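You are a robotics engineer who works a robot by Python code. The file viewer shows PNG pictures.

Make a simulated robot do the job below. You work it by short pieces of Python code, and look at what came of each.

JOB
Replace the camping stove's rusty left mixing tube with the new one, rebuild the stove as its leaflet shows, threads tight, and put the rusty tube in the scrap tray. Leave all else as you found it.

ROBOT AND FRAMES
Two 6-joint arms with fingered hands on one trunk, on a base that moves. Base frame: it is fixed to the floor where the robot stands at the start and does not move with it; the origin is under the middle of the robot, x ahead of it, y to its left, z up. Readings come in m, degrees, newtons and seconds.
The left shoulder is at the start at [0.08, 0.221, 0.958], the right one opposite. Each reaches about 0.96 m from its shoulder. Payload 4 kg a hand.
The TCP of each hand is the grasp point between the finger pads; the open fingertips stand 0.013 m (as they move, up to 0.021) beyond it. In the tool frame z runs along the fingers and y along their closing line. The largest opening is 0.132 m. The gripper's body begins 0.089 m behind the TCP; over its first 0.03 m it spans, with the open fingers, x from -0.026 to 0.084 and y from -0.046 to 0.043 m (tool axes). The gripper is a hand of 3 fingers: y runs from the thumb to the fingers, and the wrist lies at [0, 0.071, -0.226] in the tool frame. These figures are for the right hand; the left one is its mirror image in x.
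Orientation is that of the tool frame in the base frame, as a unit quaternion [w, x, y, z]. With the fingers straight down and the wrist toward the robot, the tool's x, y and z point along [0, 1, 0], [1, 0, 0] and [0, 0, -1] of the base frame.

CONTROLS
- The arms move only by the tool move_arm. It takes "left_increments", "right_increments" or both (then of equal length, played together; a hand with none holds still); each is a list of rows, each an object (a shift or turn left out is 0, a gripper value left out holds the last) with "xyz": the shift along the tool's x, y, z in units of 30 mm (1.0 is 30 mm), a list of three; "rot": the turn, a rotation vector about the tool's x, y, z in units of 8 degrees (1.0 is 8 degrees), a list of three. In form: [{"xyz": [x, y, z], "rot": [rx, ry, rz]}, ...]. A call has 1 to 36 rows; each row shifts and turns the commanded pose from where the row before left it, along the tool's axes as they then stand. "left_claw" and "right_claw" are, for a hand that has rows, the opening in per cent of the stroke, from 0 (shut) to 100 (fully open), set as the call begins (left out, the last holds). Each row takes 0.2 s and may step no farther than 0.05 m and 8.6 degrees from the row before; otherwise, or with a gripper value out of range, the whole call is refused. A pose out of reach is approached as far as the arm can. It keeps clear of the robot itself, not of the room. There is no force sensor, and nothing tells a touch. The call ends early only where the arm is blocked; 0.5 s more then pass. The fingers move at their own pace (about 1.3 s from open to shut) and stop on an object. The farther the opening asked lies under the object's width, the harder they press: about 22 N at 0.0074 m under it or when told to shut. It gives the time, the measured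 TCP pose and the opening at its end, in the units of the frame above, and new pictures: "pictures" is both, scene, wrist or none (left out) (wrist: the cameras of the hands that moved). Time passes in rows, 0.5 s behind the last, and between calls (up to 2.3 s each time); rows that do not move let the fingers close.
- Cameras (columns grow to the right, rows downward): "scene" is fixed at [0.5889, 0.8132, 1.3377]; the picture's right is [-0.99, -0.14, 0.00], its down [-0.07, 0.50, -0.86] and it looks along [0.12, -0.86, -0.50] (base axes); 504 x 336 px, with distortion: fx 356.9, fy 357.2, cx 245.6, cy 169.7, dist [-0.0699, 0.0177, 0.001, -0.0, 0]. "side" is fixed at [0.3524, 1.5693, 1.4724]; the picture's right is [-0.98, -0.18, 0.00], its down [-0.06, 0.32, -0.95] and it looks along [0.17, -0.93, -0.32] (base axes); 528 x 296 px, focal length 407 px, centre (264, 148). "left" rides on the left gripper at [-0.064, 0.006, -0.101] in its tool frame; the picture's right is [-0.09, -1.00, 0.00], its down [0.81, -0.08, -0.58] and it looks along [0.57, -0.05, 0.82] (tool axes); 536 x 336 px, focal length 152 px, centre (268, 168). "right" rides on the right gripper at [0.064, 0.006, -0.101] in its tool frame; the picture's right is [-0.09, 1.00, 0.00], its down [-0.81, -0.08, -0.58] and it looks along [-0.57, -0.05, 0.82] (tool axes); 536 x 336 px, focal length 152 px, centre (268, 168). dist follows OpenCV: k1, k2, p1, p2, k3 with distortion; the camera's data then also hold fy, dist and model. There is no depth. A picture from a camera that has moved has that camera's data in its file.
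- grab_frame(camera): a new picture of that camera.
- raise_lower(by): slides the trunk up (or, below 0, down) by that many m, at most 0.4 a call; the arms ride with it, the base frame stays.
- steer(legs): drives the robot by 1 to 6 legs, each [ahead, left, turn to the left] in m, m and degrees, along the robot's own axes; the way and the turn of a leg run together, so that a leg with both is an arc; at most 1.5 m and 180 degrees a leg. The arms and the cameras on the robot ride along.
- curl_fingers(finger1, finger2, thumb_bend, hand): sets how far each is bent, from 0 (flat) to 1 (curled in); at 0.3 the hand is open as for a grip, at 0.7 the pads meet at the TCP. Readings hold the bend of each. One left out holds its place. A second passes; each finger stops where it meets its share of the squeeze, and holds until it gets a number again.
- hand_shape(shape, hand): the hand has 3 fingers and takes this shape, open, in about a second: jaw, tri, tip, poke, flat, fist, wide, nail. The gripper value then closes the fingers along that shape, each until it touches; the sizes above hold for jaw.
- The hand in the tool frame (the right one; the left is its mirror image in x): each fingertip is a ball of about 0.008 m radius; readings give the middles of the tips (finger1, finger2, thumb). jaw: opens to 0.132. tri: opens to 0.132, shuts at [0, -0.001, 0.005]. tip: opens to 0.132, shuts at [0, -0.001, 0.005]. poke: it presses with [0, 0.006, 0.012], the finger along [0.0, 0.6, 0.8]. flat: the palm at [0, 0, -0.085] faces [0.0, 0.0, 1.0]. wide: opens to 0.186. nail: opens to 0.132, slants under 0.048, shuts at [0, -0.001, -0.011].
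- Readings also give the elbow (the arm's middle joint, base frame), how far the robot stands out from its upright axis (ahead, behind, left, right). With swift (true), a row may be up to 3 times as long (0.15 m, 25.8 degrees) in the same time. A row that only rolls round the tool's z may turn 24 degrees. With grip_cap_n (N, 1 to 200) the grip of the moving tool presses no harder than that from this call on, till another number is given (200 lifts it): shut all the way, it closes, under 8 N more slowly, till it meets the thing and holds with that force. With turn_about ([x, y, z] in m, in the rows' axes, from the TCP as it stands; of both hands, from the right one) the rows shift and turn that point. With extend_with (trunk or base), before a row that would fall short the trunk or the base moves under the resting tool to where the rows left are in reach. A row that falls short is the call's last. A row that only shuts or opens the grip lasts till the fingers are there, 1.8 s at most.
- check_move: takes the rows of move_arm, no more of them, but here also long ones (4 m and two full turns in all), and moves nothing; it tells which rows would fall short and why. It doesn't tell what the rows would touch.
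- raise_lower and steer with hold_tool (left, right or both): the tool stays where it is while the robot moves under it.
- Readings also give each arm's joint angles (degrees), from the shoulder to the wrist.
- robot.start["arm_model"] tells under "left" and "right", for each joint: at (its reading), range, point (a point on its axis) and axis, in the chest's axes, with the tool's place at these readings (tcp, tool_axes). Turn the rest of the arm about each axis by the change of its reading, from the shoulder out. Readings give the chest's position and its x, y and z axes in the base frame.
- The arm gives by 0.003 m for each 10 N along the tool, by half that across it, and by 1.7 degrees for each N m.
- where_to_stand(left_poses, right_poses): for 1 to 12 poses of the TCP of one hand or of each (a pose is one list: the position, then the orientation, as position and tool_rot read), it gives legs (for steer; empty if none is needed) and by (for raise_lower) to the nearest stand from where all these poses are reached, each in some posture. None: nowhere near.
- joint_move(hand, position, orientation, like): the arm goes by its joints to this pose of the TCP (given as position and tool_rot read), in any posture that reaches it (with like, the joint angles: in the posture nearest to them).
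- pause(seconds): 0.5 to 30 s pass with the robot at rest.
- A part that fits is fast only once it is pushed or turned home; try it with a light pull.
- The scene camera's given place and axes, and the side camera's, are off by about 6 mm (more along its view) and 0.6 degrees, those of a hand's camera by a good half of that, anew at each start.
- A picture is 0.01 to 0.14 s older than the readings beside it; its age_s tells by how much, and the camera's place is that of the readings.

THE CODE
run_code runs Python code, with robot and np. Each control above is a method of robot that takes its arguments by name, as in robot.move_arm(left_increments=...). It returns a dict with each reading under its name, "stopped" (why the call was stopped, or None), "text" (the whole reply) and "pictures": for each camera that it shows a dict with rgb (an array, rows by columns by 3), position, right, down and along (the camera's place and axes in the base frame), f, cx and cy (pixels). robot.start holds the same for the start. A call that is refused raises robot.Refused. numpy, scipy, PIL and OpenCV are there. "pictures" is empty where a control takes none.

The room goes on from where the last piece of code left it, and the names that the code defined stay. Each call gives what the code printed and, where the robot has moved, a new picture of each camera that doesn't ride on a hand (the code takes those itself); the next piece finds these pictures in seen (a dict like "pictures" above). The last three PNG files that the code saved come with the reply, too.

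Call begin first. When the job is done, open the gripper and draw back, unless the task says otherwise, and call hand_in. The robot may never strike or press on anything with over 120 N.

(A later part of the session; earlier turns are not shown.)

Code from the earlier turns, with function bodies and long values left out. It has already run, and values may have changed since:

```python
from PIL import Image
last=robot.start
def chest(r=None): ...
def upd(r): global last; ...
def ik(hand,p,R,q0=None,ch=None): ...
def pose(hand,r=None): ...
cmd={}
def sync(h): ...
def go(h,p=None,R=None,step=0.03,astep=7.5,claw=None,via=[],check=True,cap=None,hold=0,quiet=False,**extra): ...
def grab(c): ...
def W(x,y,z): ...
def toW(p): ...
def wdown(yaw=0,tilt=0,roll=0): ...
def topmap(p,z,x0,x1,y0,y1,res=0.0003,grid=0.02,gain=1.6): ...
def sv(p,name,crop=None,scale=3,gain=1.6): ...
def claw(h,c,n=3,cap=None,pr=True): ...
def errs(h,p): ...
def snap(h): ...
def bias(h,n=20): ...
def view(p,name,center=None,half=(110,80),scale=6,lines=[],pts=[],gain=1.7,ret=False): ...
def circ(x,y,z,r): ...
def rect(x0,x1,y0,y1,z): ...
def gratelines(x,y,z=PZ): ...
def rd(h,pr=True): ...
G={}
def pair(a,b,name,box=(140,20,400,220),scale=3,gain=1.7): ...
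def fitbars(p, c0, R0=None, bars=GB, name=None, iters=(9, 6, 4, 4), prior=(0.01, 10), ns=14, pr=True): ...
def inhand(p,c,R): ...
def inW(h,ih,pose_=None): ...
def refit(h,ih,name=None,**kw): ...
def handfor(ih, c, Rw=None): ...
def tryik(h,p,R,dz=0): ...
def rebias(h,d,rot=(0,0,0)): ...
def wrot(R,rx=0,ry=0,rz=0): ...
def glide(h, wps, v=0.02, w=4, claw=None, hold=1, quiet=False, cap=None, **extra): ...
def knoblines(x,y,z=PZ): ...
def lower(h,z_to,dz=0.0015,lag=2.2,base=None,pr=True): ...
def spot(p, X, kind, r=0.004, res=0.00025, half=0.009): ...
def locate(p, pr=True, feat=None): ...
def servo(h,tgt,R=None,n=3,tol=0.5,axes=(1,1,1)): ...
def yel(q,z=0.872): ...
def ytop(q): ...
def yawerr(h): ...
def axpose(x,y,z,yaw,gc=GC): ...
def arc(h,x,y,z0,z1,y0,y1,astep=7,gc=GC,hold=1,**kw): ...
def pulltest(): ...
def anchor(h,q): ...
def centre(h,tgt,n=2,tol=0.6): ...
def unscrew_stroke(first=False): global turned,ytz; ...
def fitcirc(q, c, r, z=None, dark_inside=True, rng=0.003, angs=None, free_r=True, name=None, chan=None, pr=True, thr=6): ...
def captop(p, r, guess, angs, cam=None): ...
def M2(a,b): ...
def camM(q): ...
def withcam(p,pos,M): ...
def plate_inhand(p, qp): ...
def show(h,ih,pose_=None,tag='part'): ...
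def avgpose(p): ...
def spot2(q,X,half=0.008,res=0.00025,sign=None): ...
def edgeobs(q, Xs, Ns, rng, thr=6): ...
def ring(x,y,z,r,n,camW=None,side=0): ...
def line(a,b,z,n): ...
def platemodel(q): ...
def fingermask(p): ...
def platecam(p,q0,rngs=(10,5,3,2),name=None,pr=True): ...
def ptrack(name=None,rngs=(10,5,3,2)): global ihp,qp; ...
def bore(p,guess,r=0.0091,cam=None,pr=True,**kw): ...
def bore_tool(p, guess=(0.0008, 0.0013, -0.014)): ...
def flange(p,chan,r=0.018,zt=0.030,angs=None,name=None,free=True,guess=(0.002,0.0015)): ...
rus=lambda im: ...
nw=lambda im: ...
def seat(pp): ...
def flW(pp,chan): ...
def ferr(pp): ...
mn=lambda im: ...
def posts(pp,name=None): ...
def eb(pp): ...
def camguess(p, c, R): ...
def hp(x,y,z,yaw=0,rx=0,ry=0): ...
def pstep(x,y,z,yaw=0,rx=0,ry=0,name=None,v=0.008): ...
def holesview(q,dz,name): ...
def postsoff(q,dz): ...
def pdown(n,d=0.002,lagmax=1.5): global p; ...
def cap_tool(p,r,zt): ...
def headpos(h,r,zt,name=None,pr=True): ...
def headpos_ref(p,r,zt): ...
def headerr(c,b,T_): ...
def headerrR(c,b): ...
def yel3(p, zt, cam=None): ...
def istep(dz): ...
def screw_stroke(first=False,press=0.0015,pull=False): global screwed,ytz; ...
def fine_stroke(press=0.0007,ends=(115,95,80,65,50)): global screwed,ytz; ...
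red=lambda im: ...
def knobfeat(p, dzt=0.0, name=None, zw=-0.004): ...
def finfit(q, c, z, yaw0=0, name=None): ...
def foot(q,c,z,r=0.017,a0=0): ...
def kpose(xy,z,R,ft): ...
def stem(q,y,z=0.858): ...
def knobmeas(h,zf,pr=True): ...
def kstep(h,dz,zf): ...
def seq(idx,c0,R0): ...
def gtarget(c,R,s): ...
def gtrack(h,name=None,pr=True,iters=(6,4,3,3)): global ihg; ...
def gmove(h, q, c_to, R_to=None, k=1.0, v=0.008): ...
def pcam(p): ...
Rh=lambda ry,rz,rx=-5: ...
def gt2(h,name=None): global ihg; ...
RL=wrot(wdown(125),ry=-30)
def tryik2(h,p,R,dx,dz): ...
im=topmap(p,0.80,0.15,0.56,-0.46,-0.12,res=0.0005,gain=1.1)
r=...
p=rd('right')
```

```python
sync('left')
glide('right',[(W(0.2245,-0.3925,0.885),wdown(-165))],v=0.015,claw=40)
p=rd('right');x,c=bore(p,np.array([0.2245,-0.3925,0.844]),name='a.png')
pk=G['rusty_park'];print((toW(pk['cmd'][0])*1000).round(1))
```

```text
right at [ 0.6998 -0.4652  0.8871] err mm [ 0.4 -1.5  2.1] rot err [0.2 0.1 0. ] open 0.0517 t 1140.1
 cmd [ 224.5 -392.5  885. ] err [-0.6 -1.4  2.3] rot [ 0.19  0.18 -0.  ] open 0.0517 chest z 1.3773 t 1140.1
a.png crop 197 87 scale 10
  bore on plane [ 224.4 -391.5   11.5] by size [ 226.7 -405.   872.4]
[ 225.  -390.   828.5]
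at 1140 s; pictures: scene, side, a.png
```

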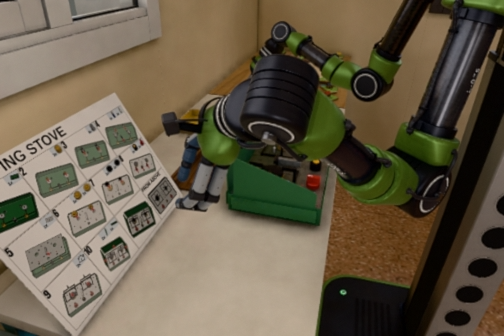

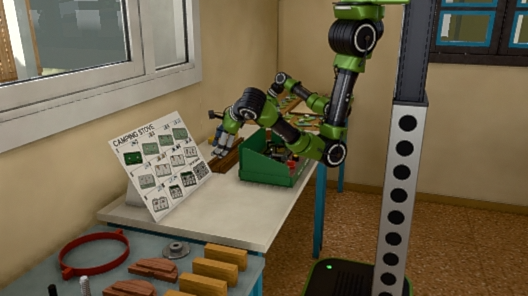

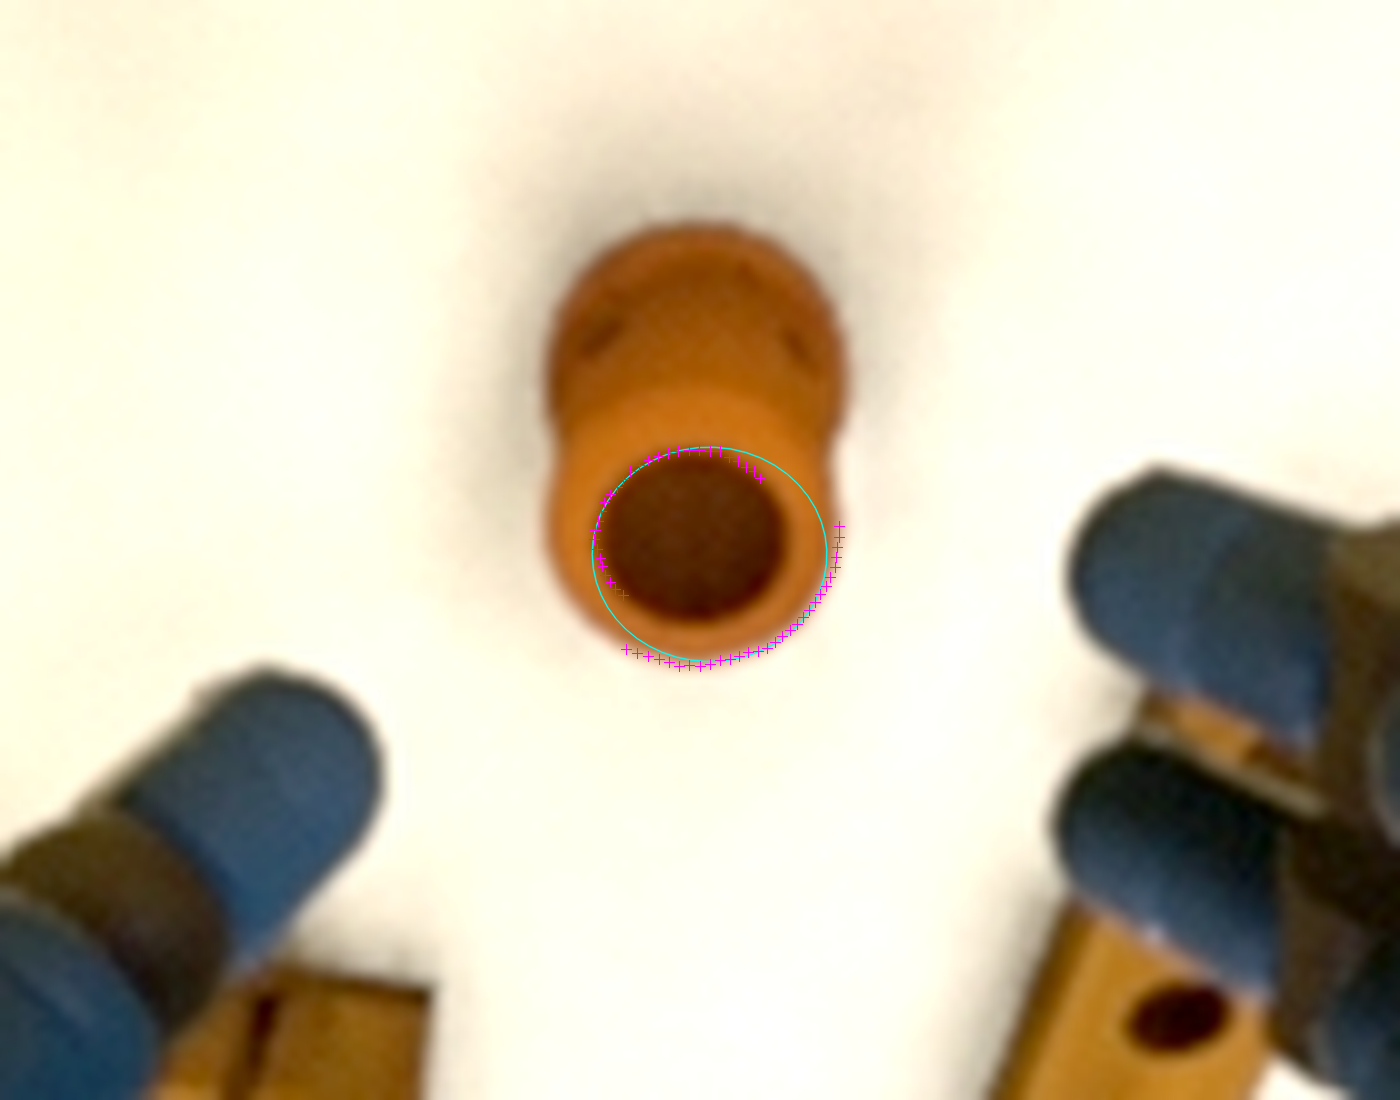

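```python
go('right',W(0.2255,-0.391,0.8285),step=0.008,hold=2)
p=rd('right');sv(p,'a.png',crop=(170,80,370,240),scale=5,gain=1.2)
claw('right',10,6,cap=200)
p=rd('right')
go('right',W(0.2255,-0.391,0.875),step=0.008,hold=1)
p=rd('right');sv(p,'b.png',scale=2.5,gain=1.2)
```

```text
right at [ 0.6994 -0.4635  0.8297] err mm [-1.2 -1.2  1.2] rot err [0.4 0.1 0. ] open 0.0517 t 1142.2
 cmd [ 225.5 -391.   828.5] err [-1.3 -1.6  1.4] rot [ 0.27  0.15 -0.01] open 0.0517 chest z 1.3773 t 1142.2
right claw 10 open 0.0239 tips [[11.3, 19.8, 4.9], [-12.1, 17.0, 4.3], [0.9, -17.5, 2.9]] bend [0.63, 0.65, 0.63] t 1144.2
 cmd [ 225.5 -391.   828.5] err [-1.3 -1.8  1.2] rot [ 0.17  0.12 -0.02] open 0.0239 chest z 1.3773 t 1144.2
right at [ 0.6987 -0.4647  0.8764] err mm [-1.9 -2.4  1.4] rot err [ 0.3  0.  -0.1] open 0.0239 t 1145.9
 cmd [ 225.5 -391.   875. ] err [-2.2 -2.5  1.1] rot [ 0.23  0.09 -0.1 ] open 0.0239 chest z 1.3773 t 1145.9
at 1146 s; pictures: scene, side, a.png, b.png
```

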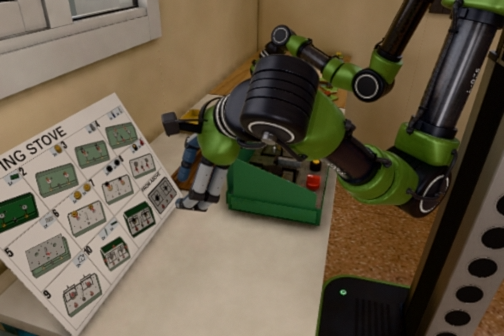

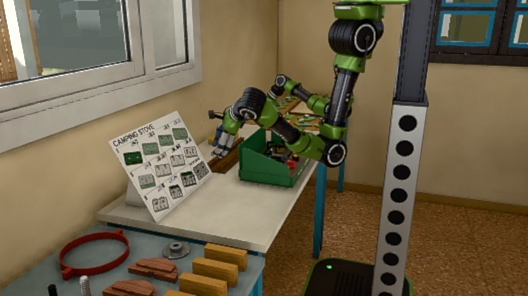

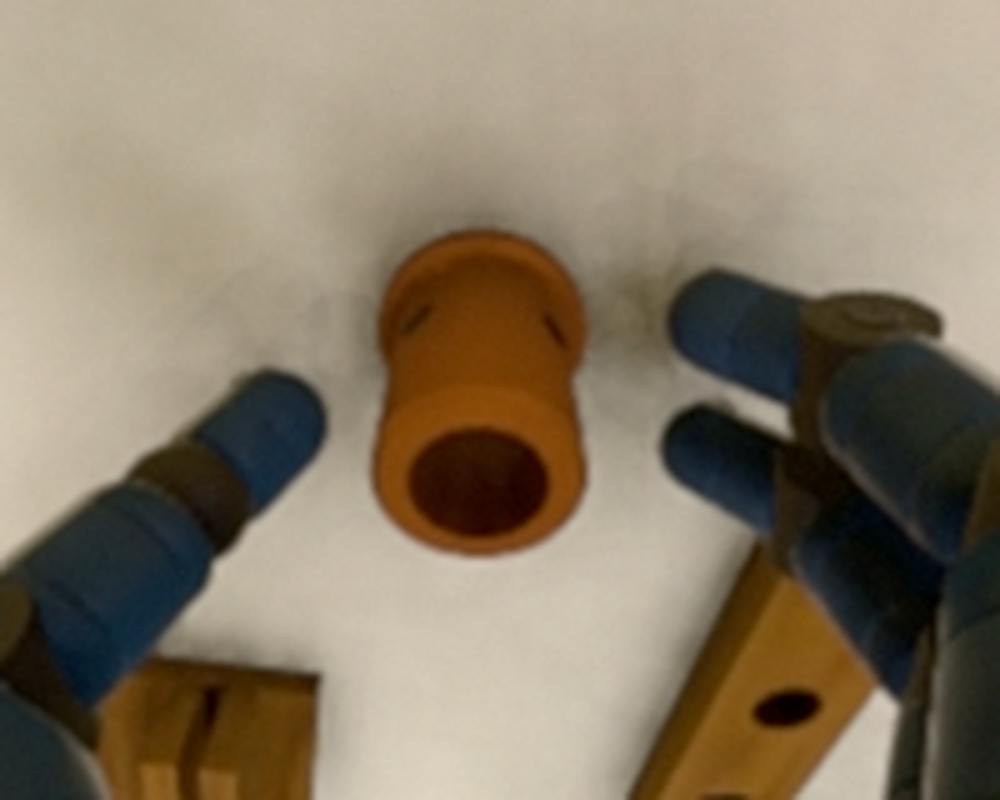

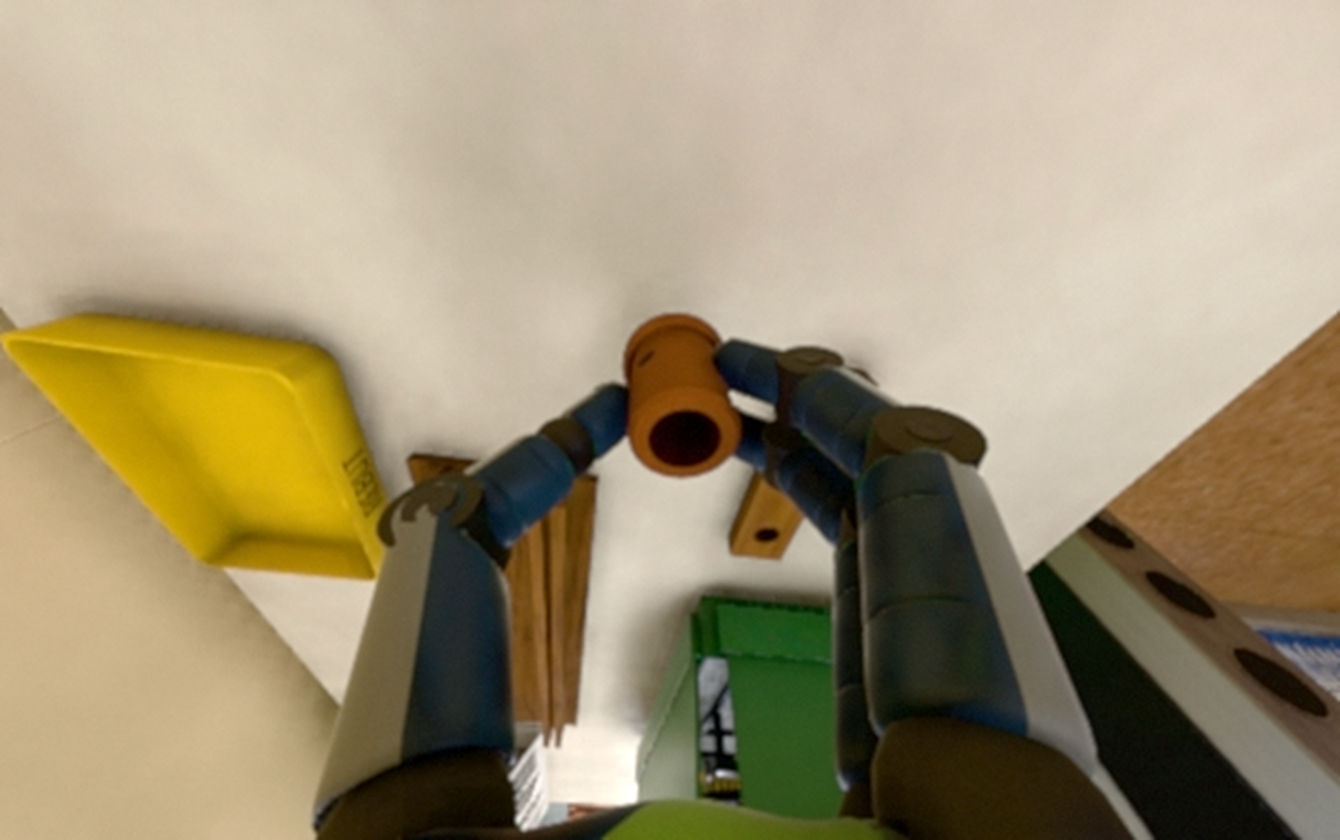

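```python
glide('right',[(W(0.2255,-0.391,0.91),None),(W(0.38,-0.35,0.91),None),(W(0.433,-0.275,0.895),wdown(-165))],v=0.018)
p=rd('right');sv(p,'b.png',scale=2.5,gain=1.2)
Image.fromarray(topmap(p,0.80,0.34,0.56,-0.40,-0.14,res=0.0004,gain=1.1)).save('a.png')
print(last['right_joint angles'],toW(np.array(last['right_elbow'])))
```

```text
right at [ 0.9224 -0.378   0.8969] err mm [-0.2 -0.8  1.9] rot err [0.2 0.1 0. ] open 0.0233 t 1150.4
 cmd [ 433. -275.  895.] err [-0.4 -1.4  2. ] rot [ 0.17  0.1  -0.03] open 0.0233 chest z 1.3776 t 1150.4
[6.9, 39.4, 0.0, 59.0, 15.7, -61.3, 155.7] [ 0.0215 -0.256   1.1091]
at 1150 s; pictures: scene, side, b.png, a.png
```

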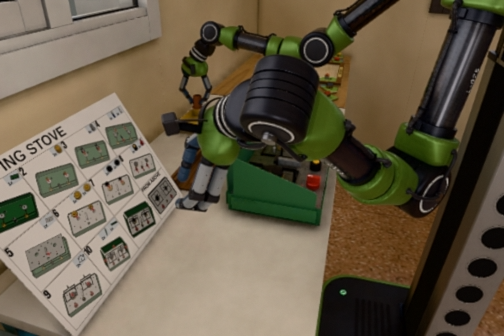

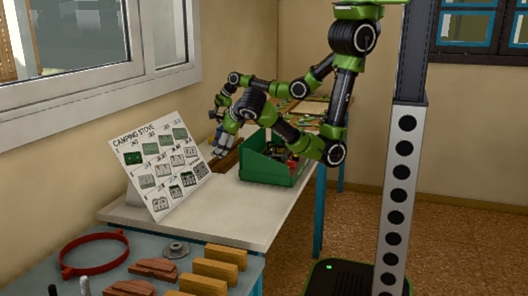

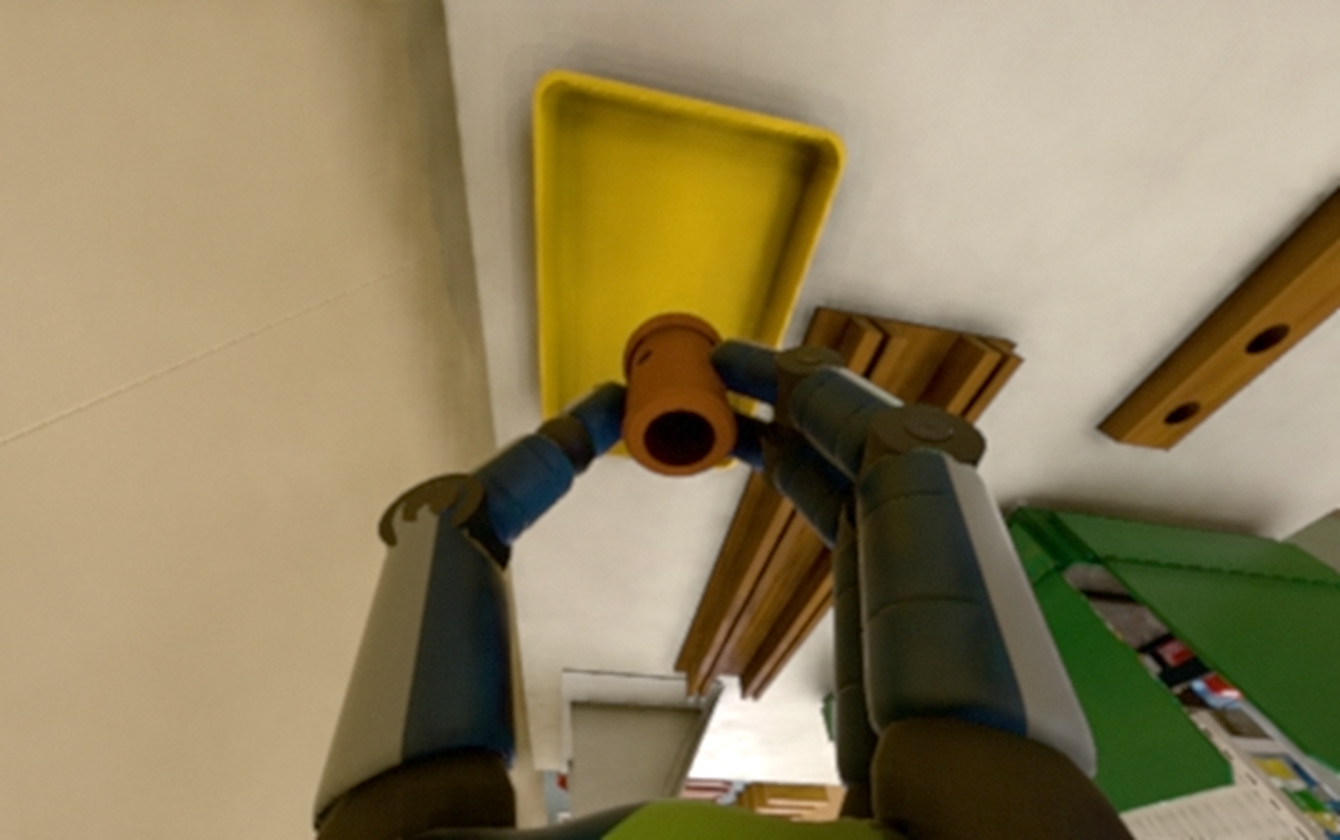

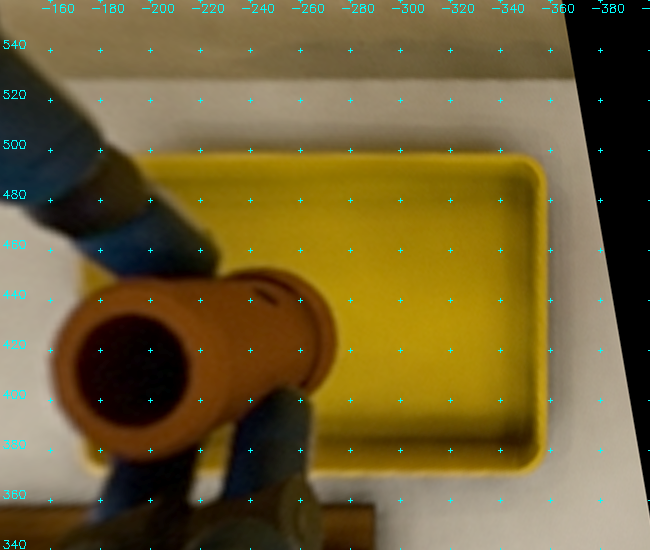

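```python
glide('right',[(W(0.437,-0.272,0.841),None)],v=0.009)
z,p=lower('right',0.8265,dz=0.0015,lag=1.8)
sv(p,'b.png',scale=2.5,gain=1.2)
```

```text
right at [ 0.9265 -0.3767  0.8416] err mm [-0.5 -1.9  0.6] rot err [0.2 0.1 0. ] open 0.0233 t 1152.8
 cmd [ 437.  -272.   839.5] err [-1.1 -1.8  1.5] rot [ 0.2   0.14 -0.01] open 0.0233 chest z 1.3776 t 1153.3
 cmd [ 437. -272.  838.] err [-0.1 -1.6  0.7] rot [0.18 0.13 0.  ] open 0.0229 chest z 1.3776 t 1153.9
 cmd [ 437.  -272.   836.5] err [-0.7 -2.1  1.1] rot [ 0.17  0.12 -0.02] open 0.0229 chest z 1.3776 t 1154.5
 cmd [ 437. -272.  835.] err [-0.3 -1.2  1.3] rot [ 0.17  0.14 -0.05] open 0.0229 chest z 1.3776 t 1154.9
 cmd [ 437.  -272.   833.5] err [-1.1 -1.3  0.9] rot [ 0.16  0.1  -0.07] open 0.0229 chest z 1.3776 t 1155.4
 cmd [ 437. -272.  832.] err [-0.8 -1.5 -0. ] rot [0.23 0.14 0.  ] open 0.0229 chest z 1.3776 t 1156.1
 cmd [ 437.  -272.   830.5] err [-0.6 -1.4  1. ] rot [0.21 0.13 0.  ] open 0.0232 chest z 1.3777 t 1157.1
 cmd [ 437. -272.  829.] err [ 0.3 -0.6  2.6] rot [ 0.18  0.16 -0.12] open 0.0237 chest z 1.3788 t 1157.8
 cmd [ 437.  -272.   827.5] err [ 0.4 -0.5  3.8] rot [ 0.13  0.09 -0.13] open 0.024 chest z 1.3788 t 1158.4
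 contact; actual z 0.8313
at 1158 s; pictures: scene, side, b.png
```

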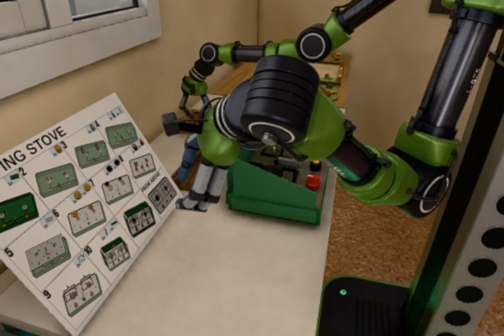

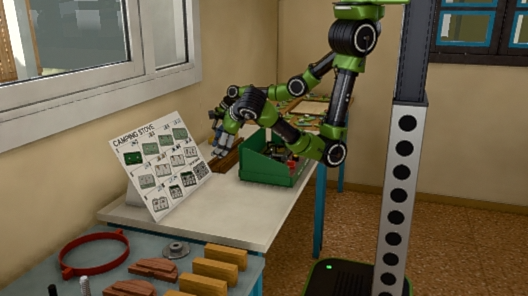

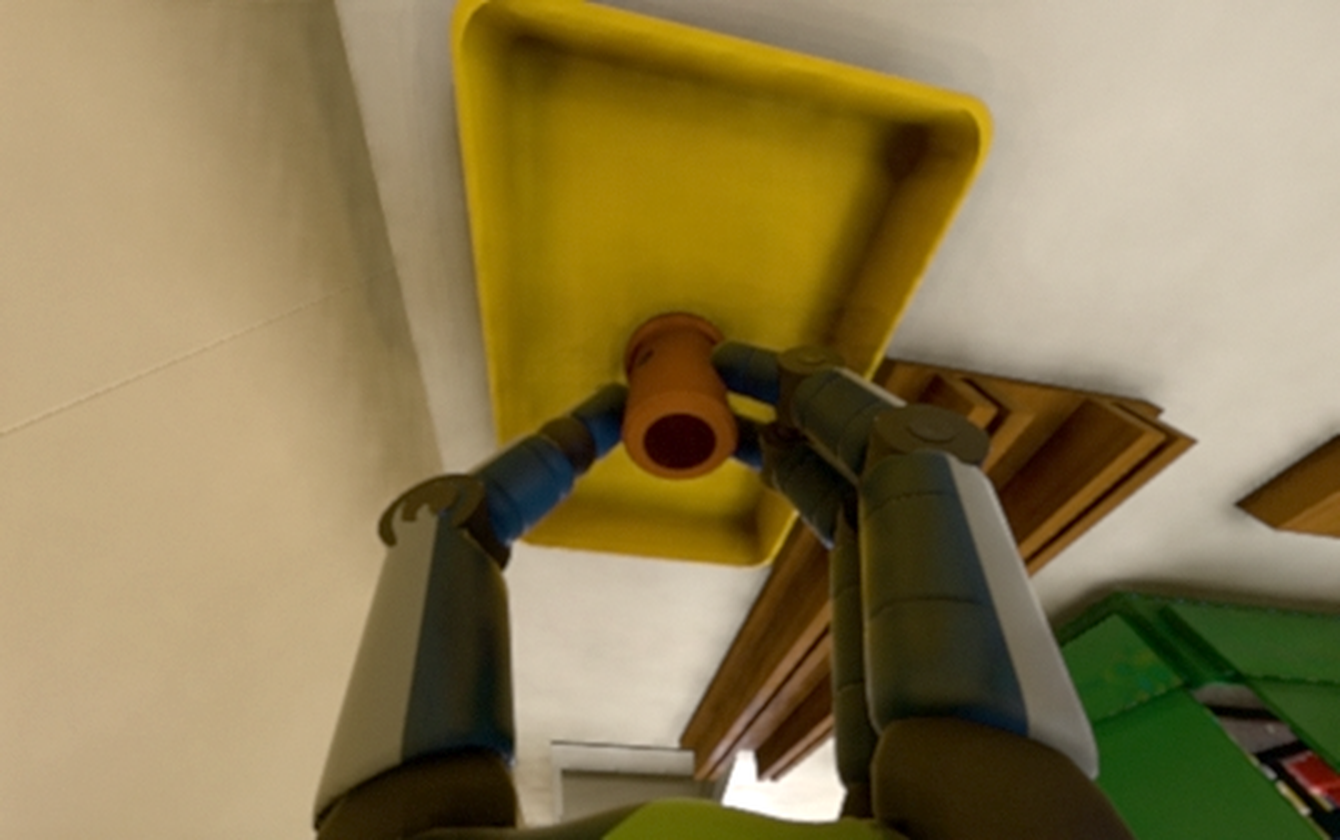

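```python
go('right',W(0.437,-0.272,0.830),hold=1,quiet=True,check=False)
claw('right',34,5)
glide('right',[(W(0.437,-0.272,0.88),None),(W(0.42,-0.275,0.95),None)],v=0.012)
p=rd('right');sv(p,'b.png',scale=2.5,gain=1.2)
```

```text
right claw 34 open 0.0439 tips [[11.9, 29.8, 5.4], [-12.0, 29.9, 5.2], [-0.2, -31.1, 4.2]] bend [0.56, 0.57, 0.57] t 1160.9
right at [ 0.9099 -0.3763  0.9489] err mm [ 0.2 -0.9 -1.1] rot err [ 0.2  0.2 -0.1] open 0.0439 t 1164.2
 cmd [ 420. -275.  950.] err [ 0.1 -1.4 -0.3] rot [ 0.15  0.17 -0.12] open 0.0439 chest z 1.378 t 1164.2
at 1164 s; pictures: scene, side, b.png
```

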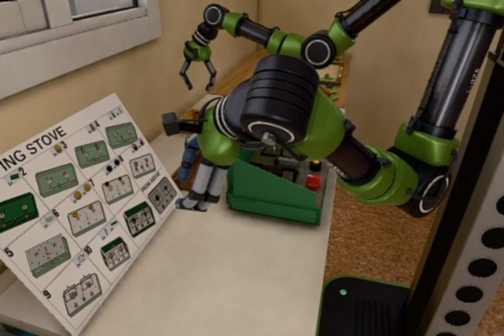

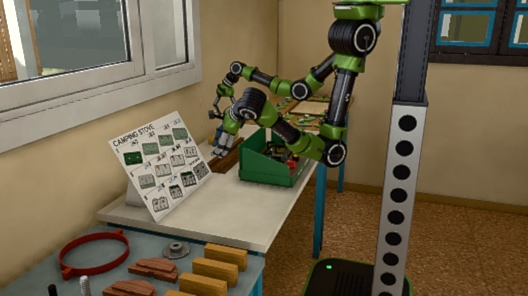

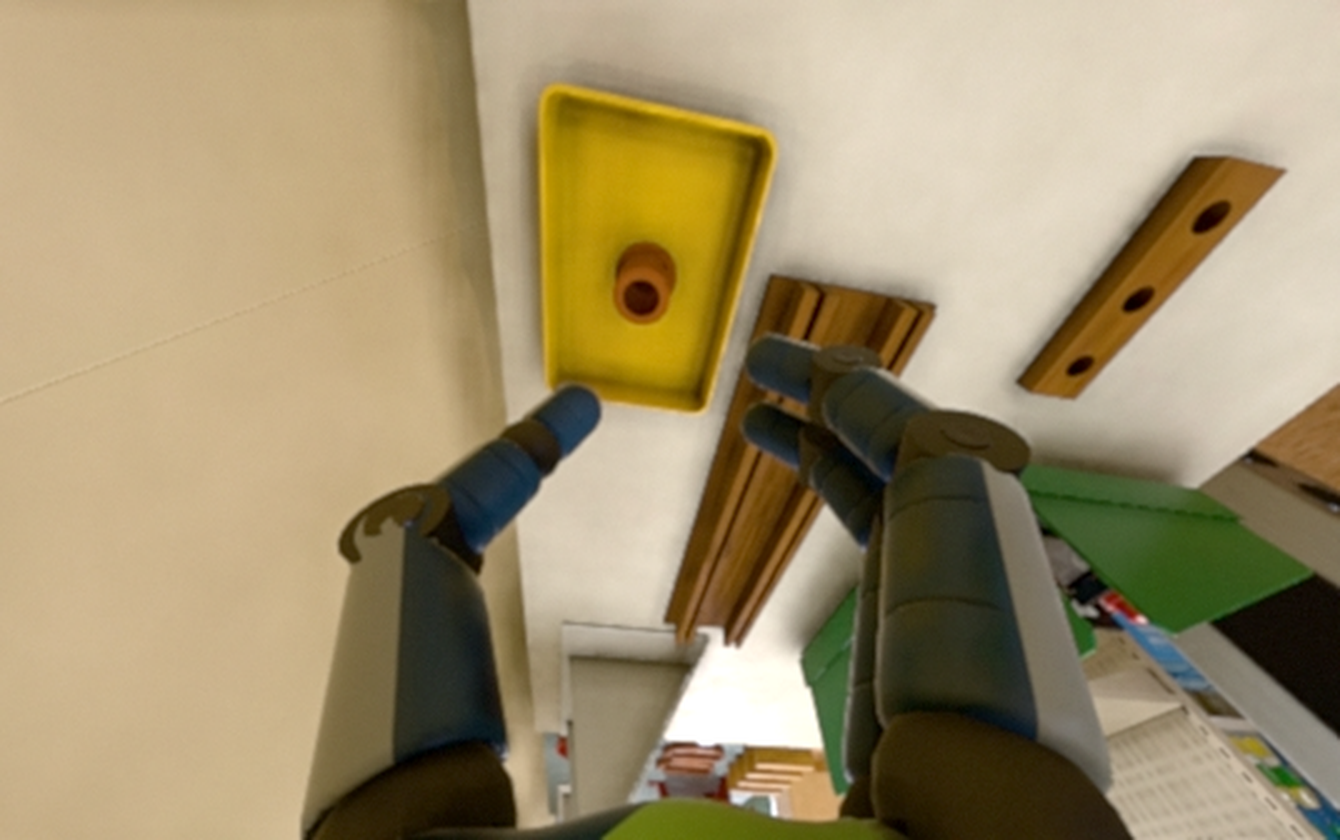

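```python
glide('right',[(W(0.27,-0.38,1.0),wdown(-165))],v=0.025)
r=upd(robot.raise_lower(by=0.13));print(r['stopped'],r['chest position'])
r=upd(robot.steer(legs=[[-0.14,0,0]]));print(r['stopped'],r['robot x, y, heading'])
sync('left');sync('right');print(toW(cmd['left'][0]),toW(cmd['right'][0]))
for R_,pp in ((wrot(wdown(-90),ry=-20),W(0.04,0.0,1.08)),(wrot(wdown(-90),ry=-15),W(0.05,-0.02,1.06))): print(tryik('right',pp,R_))
```

```text
right at [ 0.7451 -0.4589  0.9992] err mm [-1.1 -1.1 -0.8] rot err [ 0.2 -0.1 -0.1] open 0.0439 t 1166.9
None [0.2102, -0.0029, 1.508]
None [0.0702, 0.0184, -8.0]
[0.0094 0.4183 1.1522] [ 0.1298 -0.3835  1.1284]
([-24.0, 5.0, 0.0, 117.0, 29.0, -88.0, 115.0], 0.0)
([-20.0, 7.0, 0.0, 113.0, 32.0, -91.0, 114.0], 0.0)
at 1171 s; pictures: scene, side
```

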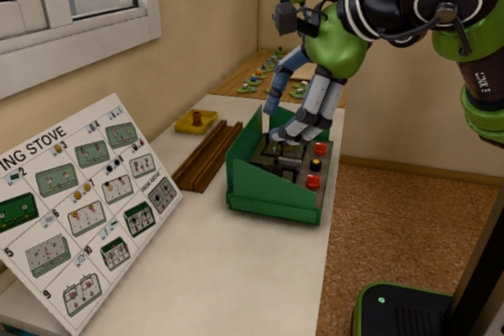

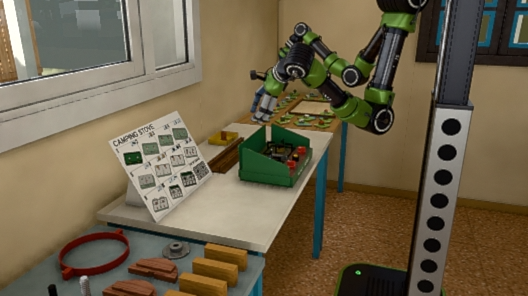

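```python
glide('right',[(W(0.08,-0.2,1.11),wrot(wdown(-115),ry=-15)),(W(0.04,-0.01,1.06),wrot(wdown(-90),ry=-20))],v=0.03,w=6,claw=100)
p=rd('right');sv(p,'a.png',crop=(110,20,430,250),scale=4.5,gain=1.4)
glide('right',[(W(0.05,-0.36,1.13),wrot(wdown(-120),ry=-25))],v=0.03,w=6)
claw('left',100,3)
r=upd(robot.steer(legs=[[-0.2,0,0]]));print(r['stopped'],r['robot x, y, heading']);sync('left');sync('right')
s=grab('scene');pair(robot.start['pictures']['scene'],s,'b.png',box=(140,70,380,250),scale=3)
sv(s,'c.png',crop=(0,85,195,336),scale=5,gain=1.3)
```

```text
right at [ 0.5715 -0.0591  1.0589] err mm [-0.1 -0.4 -1.1] rot err [-0.2 -0.2  0. ] open 0.1308 t 1175.4
 cmd [  40.  -10. 1060.] err [-0.5 -0.1 -0.7] rot [-0.2  -0.19  0.01] open 0.1308 chest z 1.5059 t 1175.4
right at [ 0.5306 -0.4078  1.1302] err mm [-0.8 -1.3  0.2] rot err [0.1 0.  0.1] open 0.1308 t 1178.8
left claw 100 open 0.1315 tips [[-12.2, 74.5, 5.0], [11.6, 74.1, 5.0], [-0.1, -75.3, 4.0]] bend [0.3, 0.3, 0.28] t 1180.4
None [-0.1241, 0.0401, -7.9]
at 1183 s; pictures: scene, side, a.png, b.png, c.png
```

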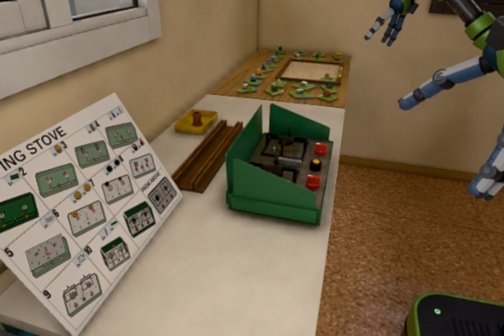

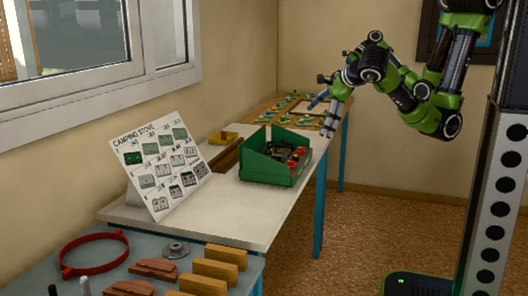

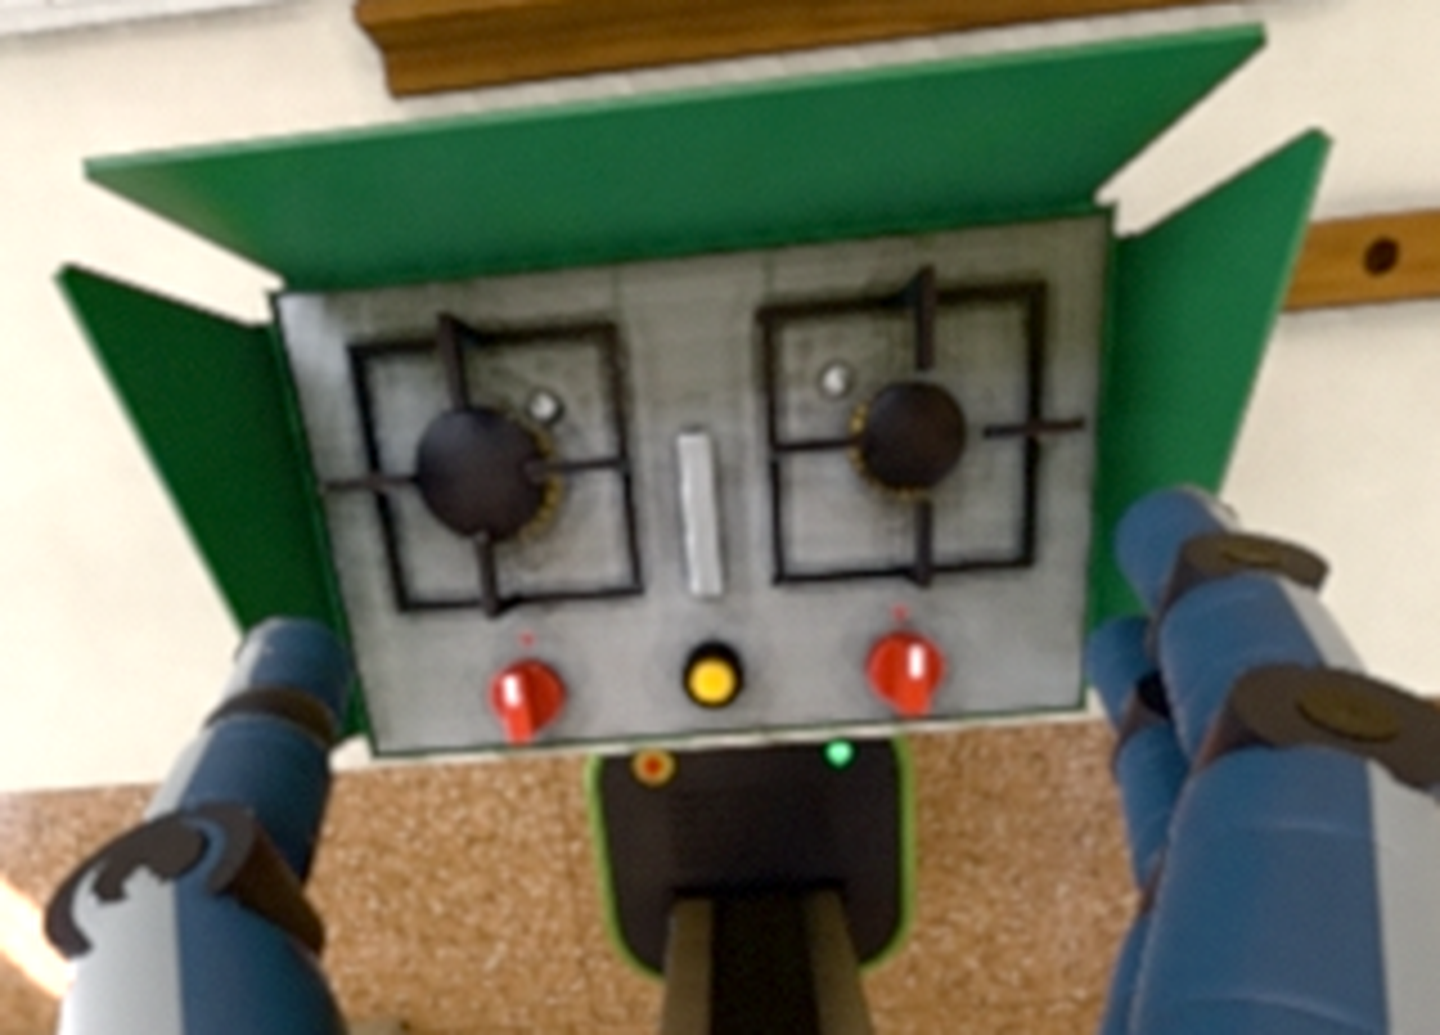

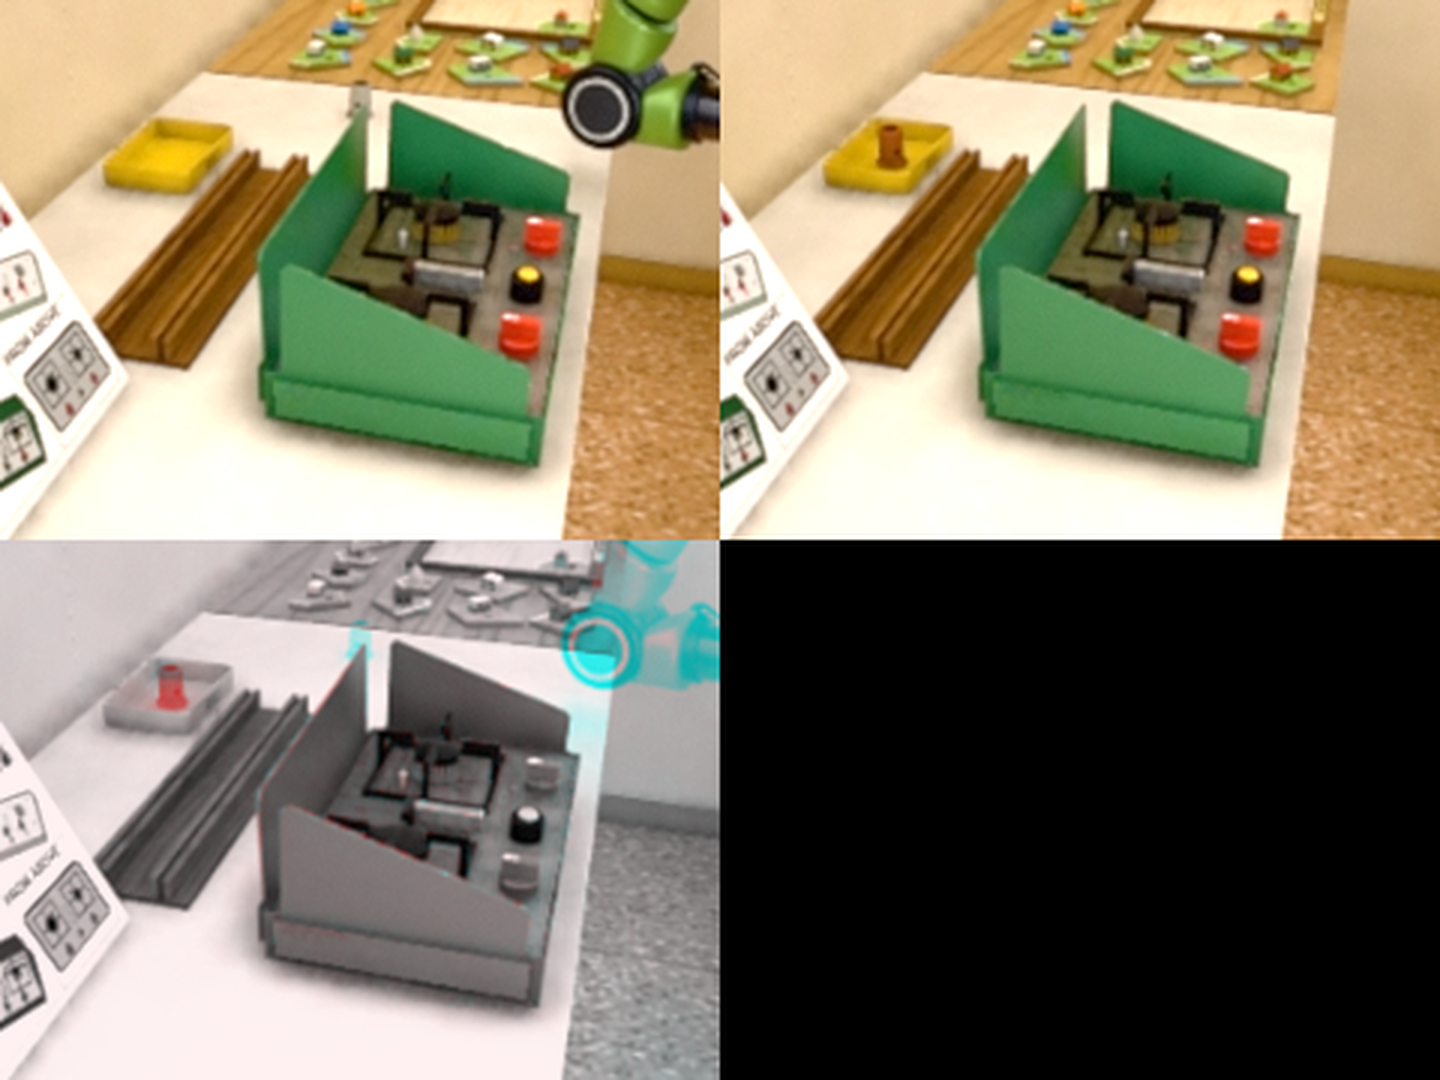

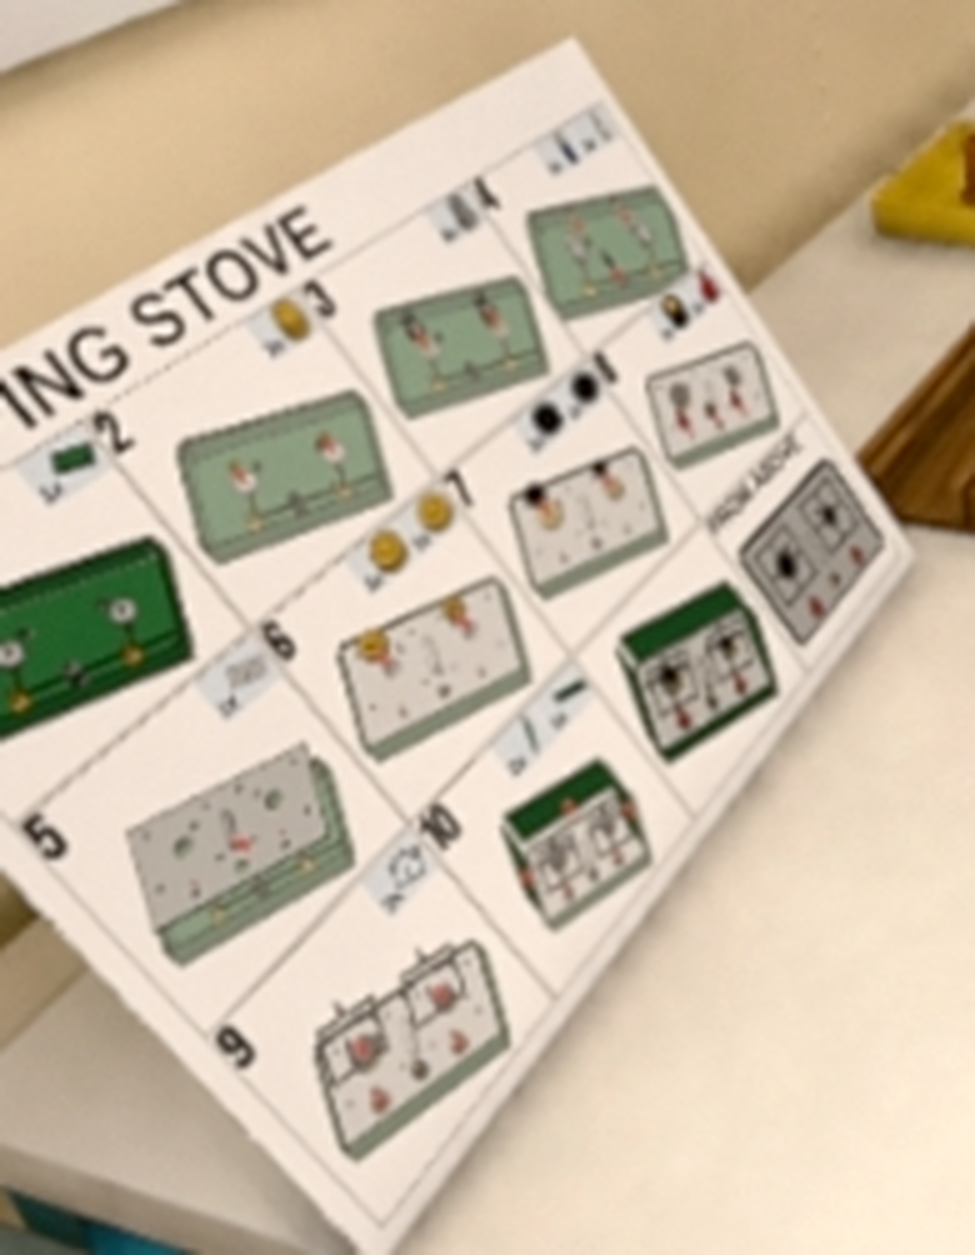

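Request:
hand_in()

```text
Handed in.
```

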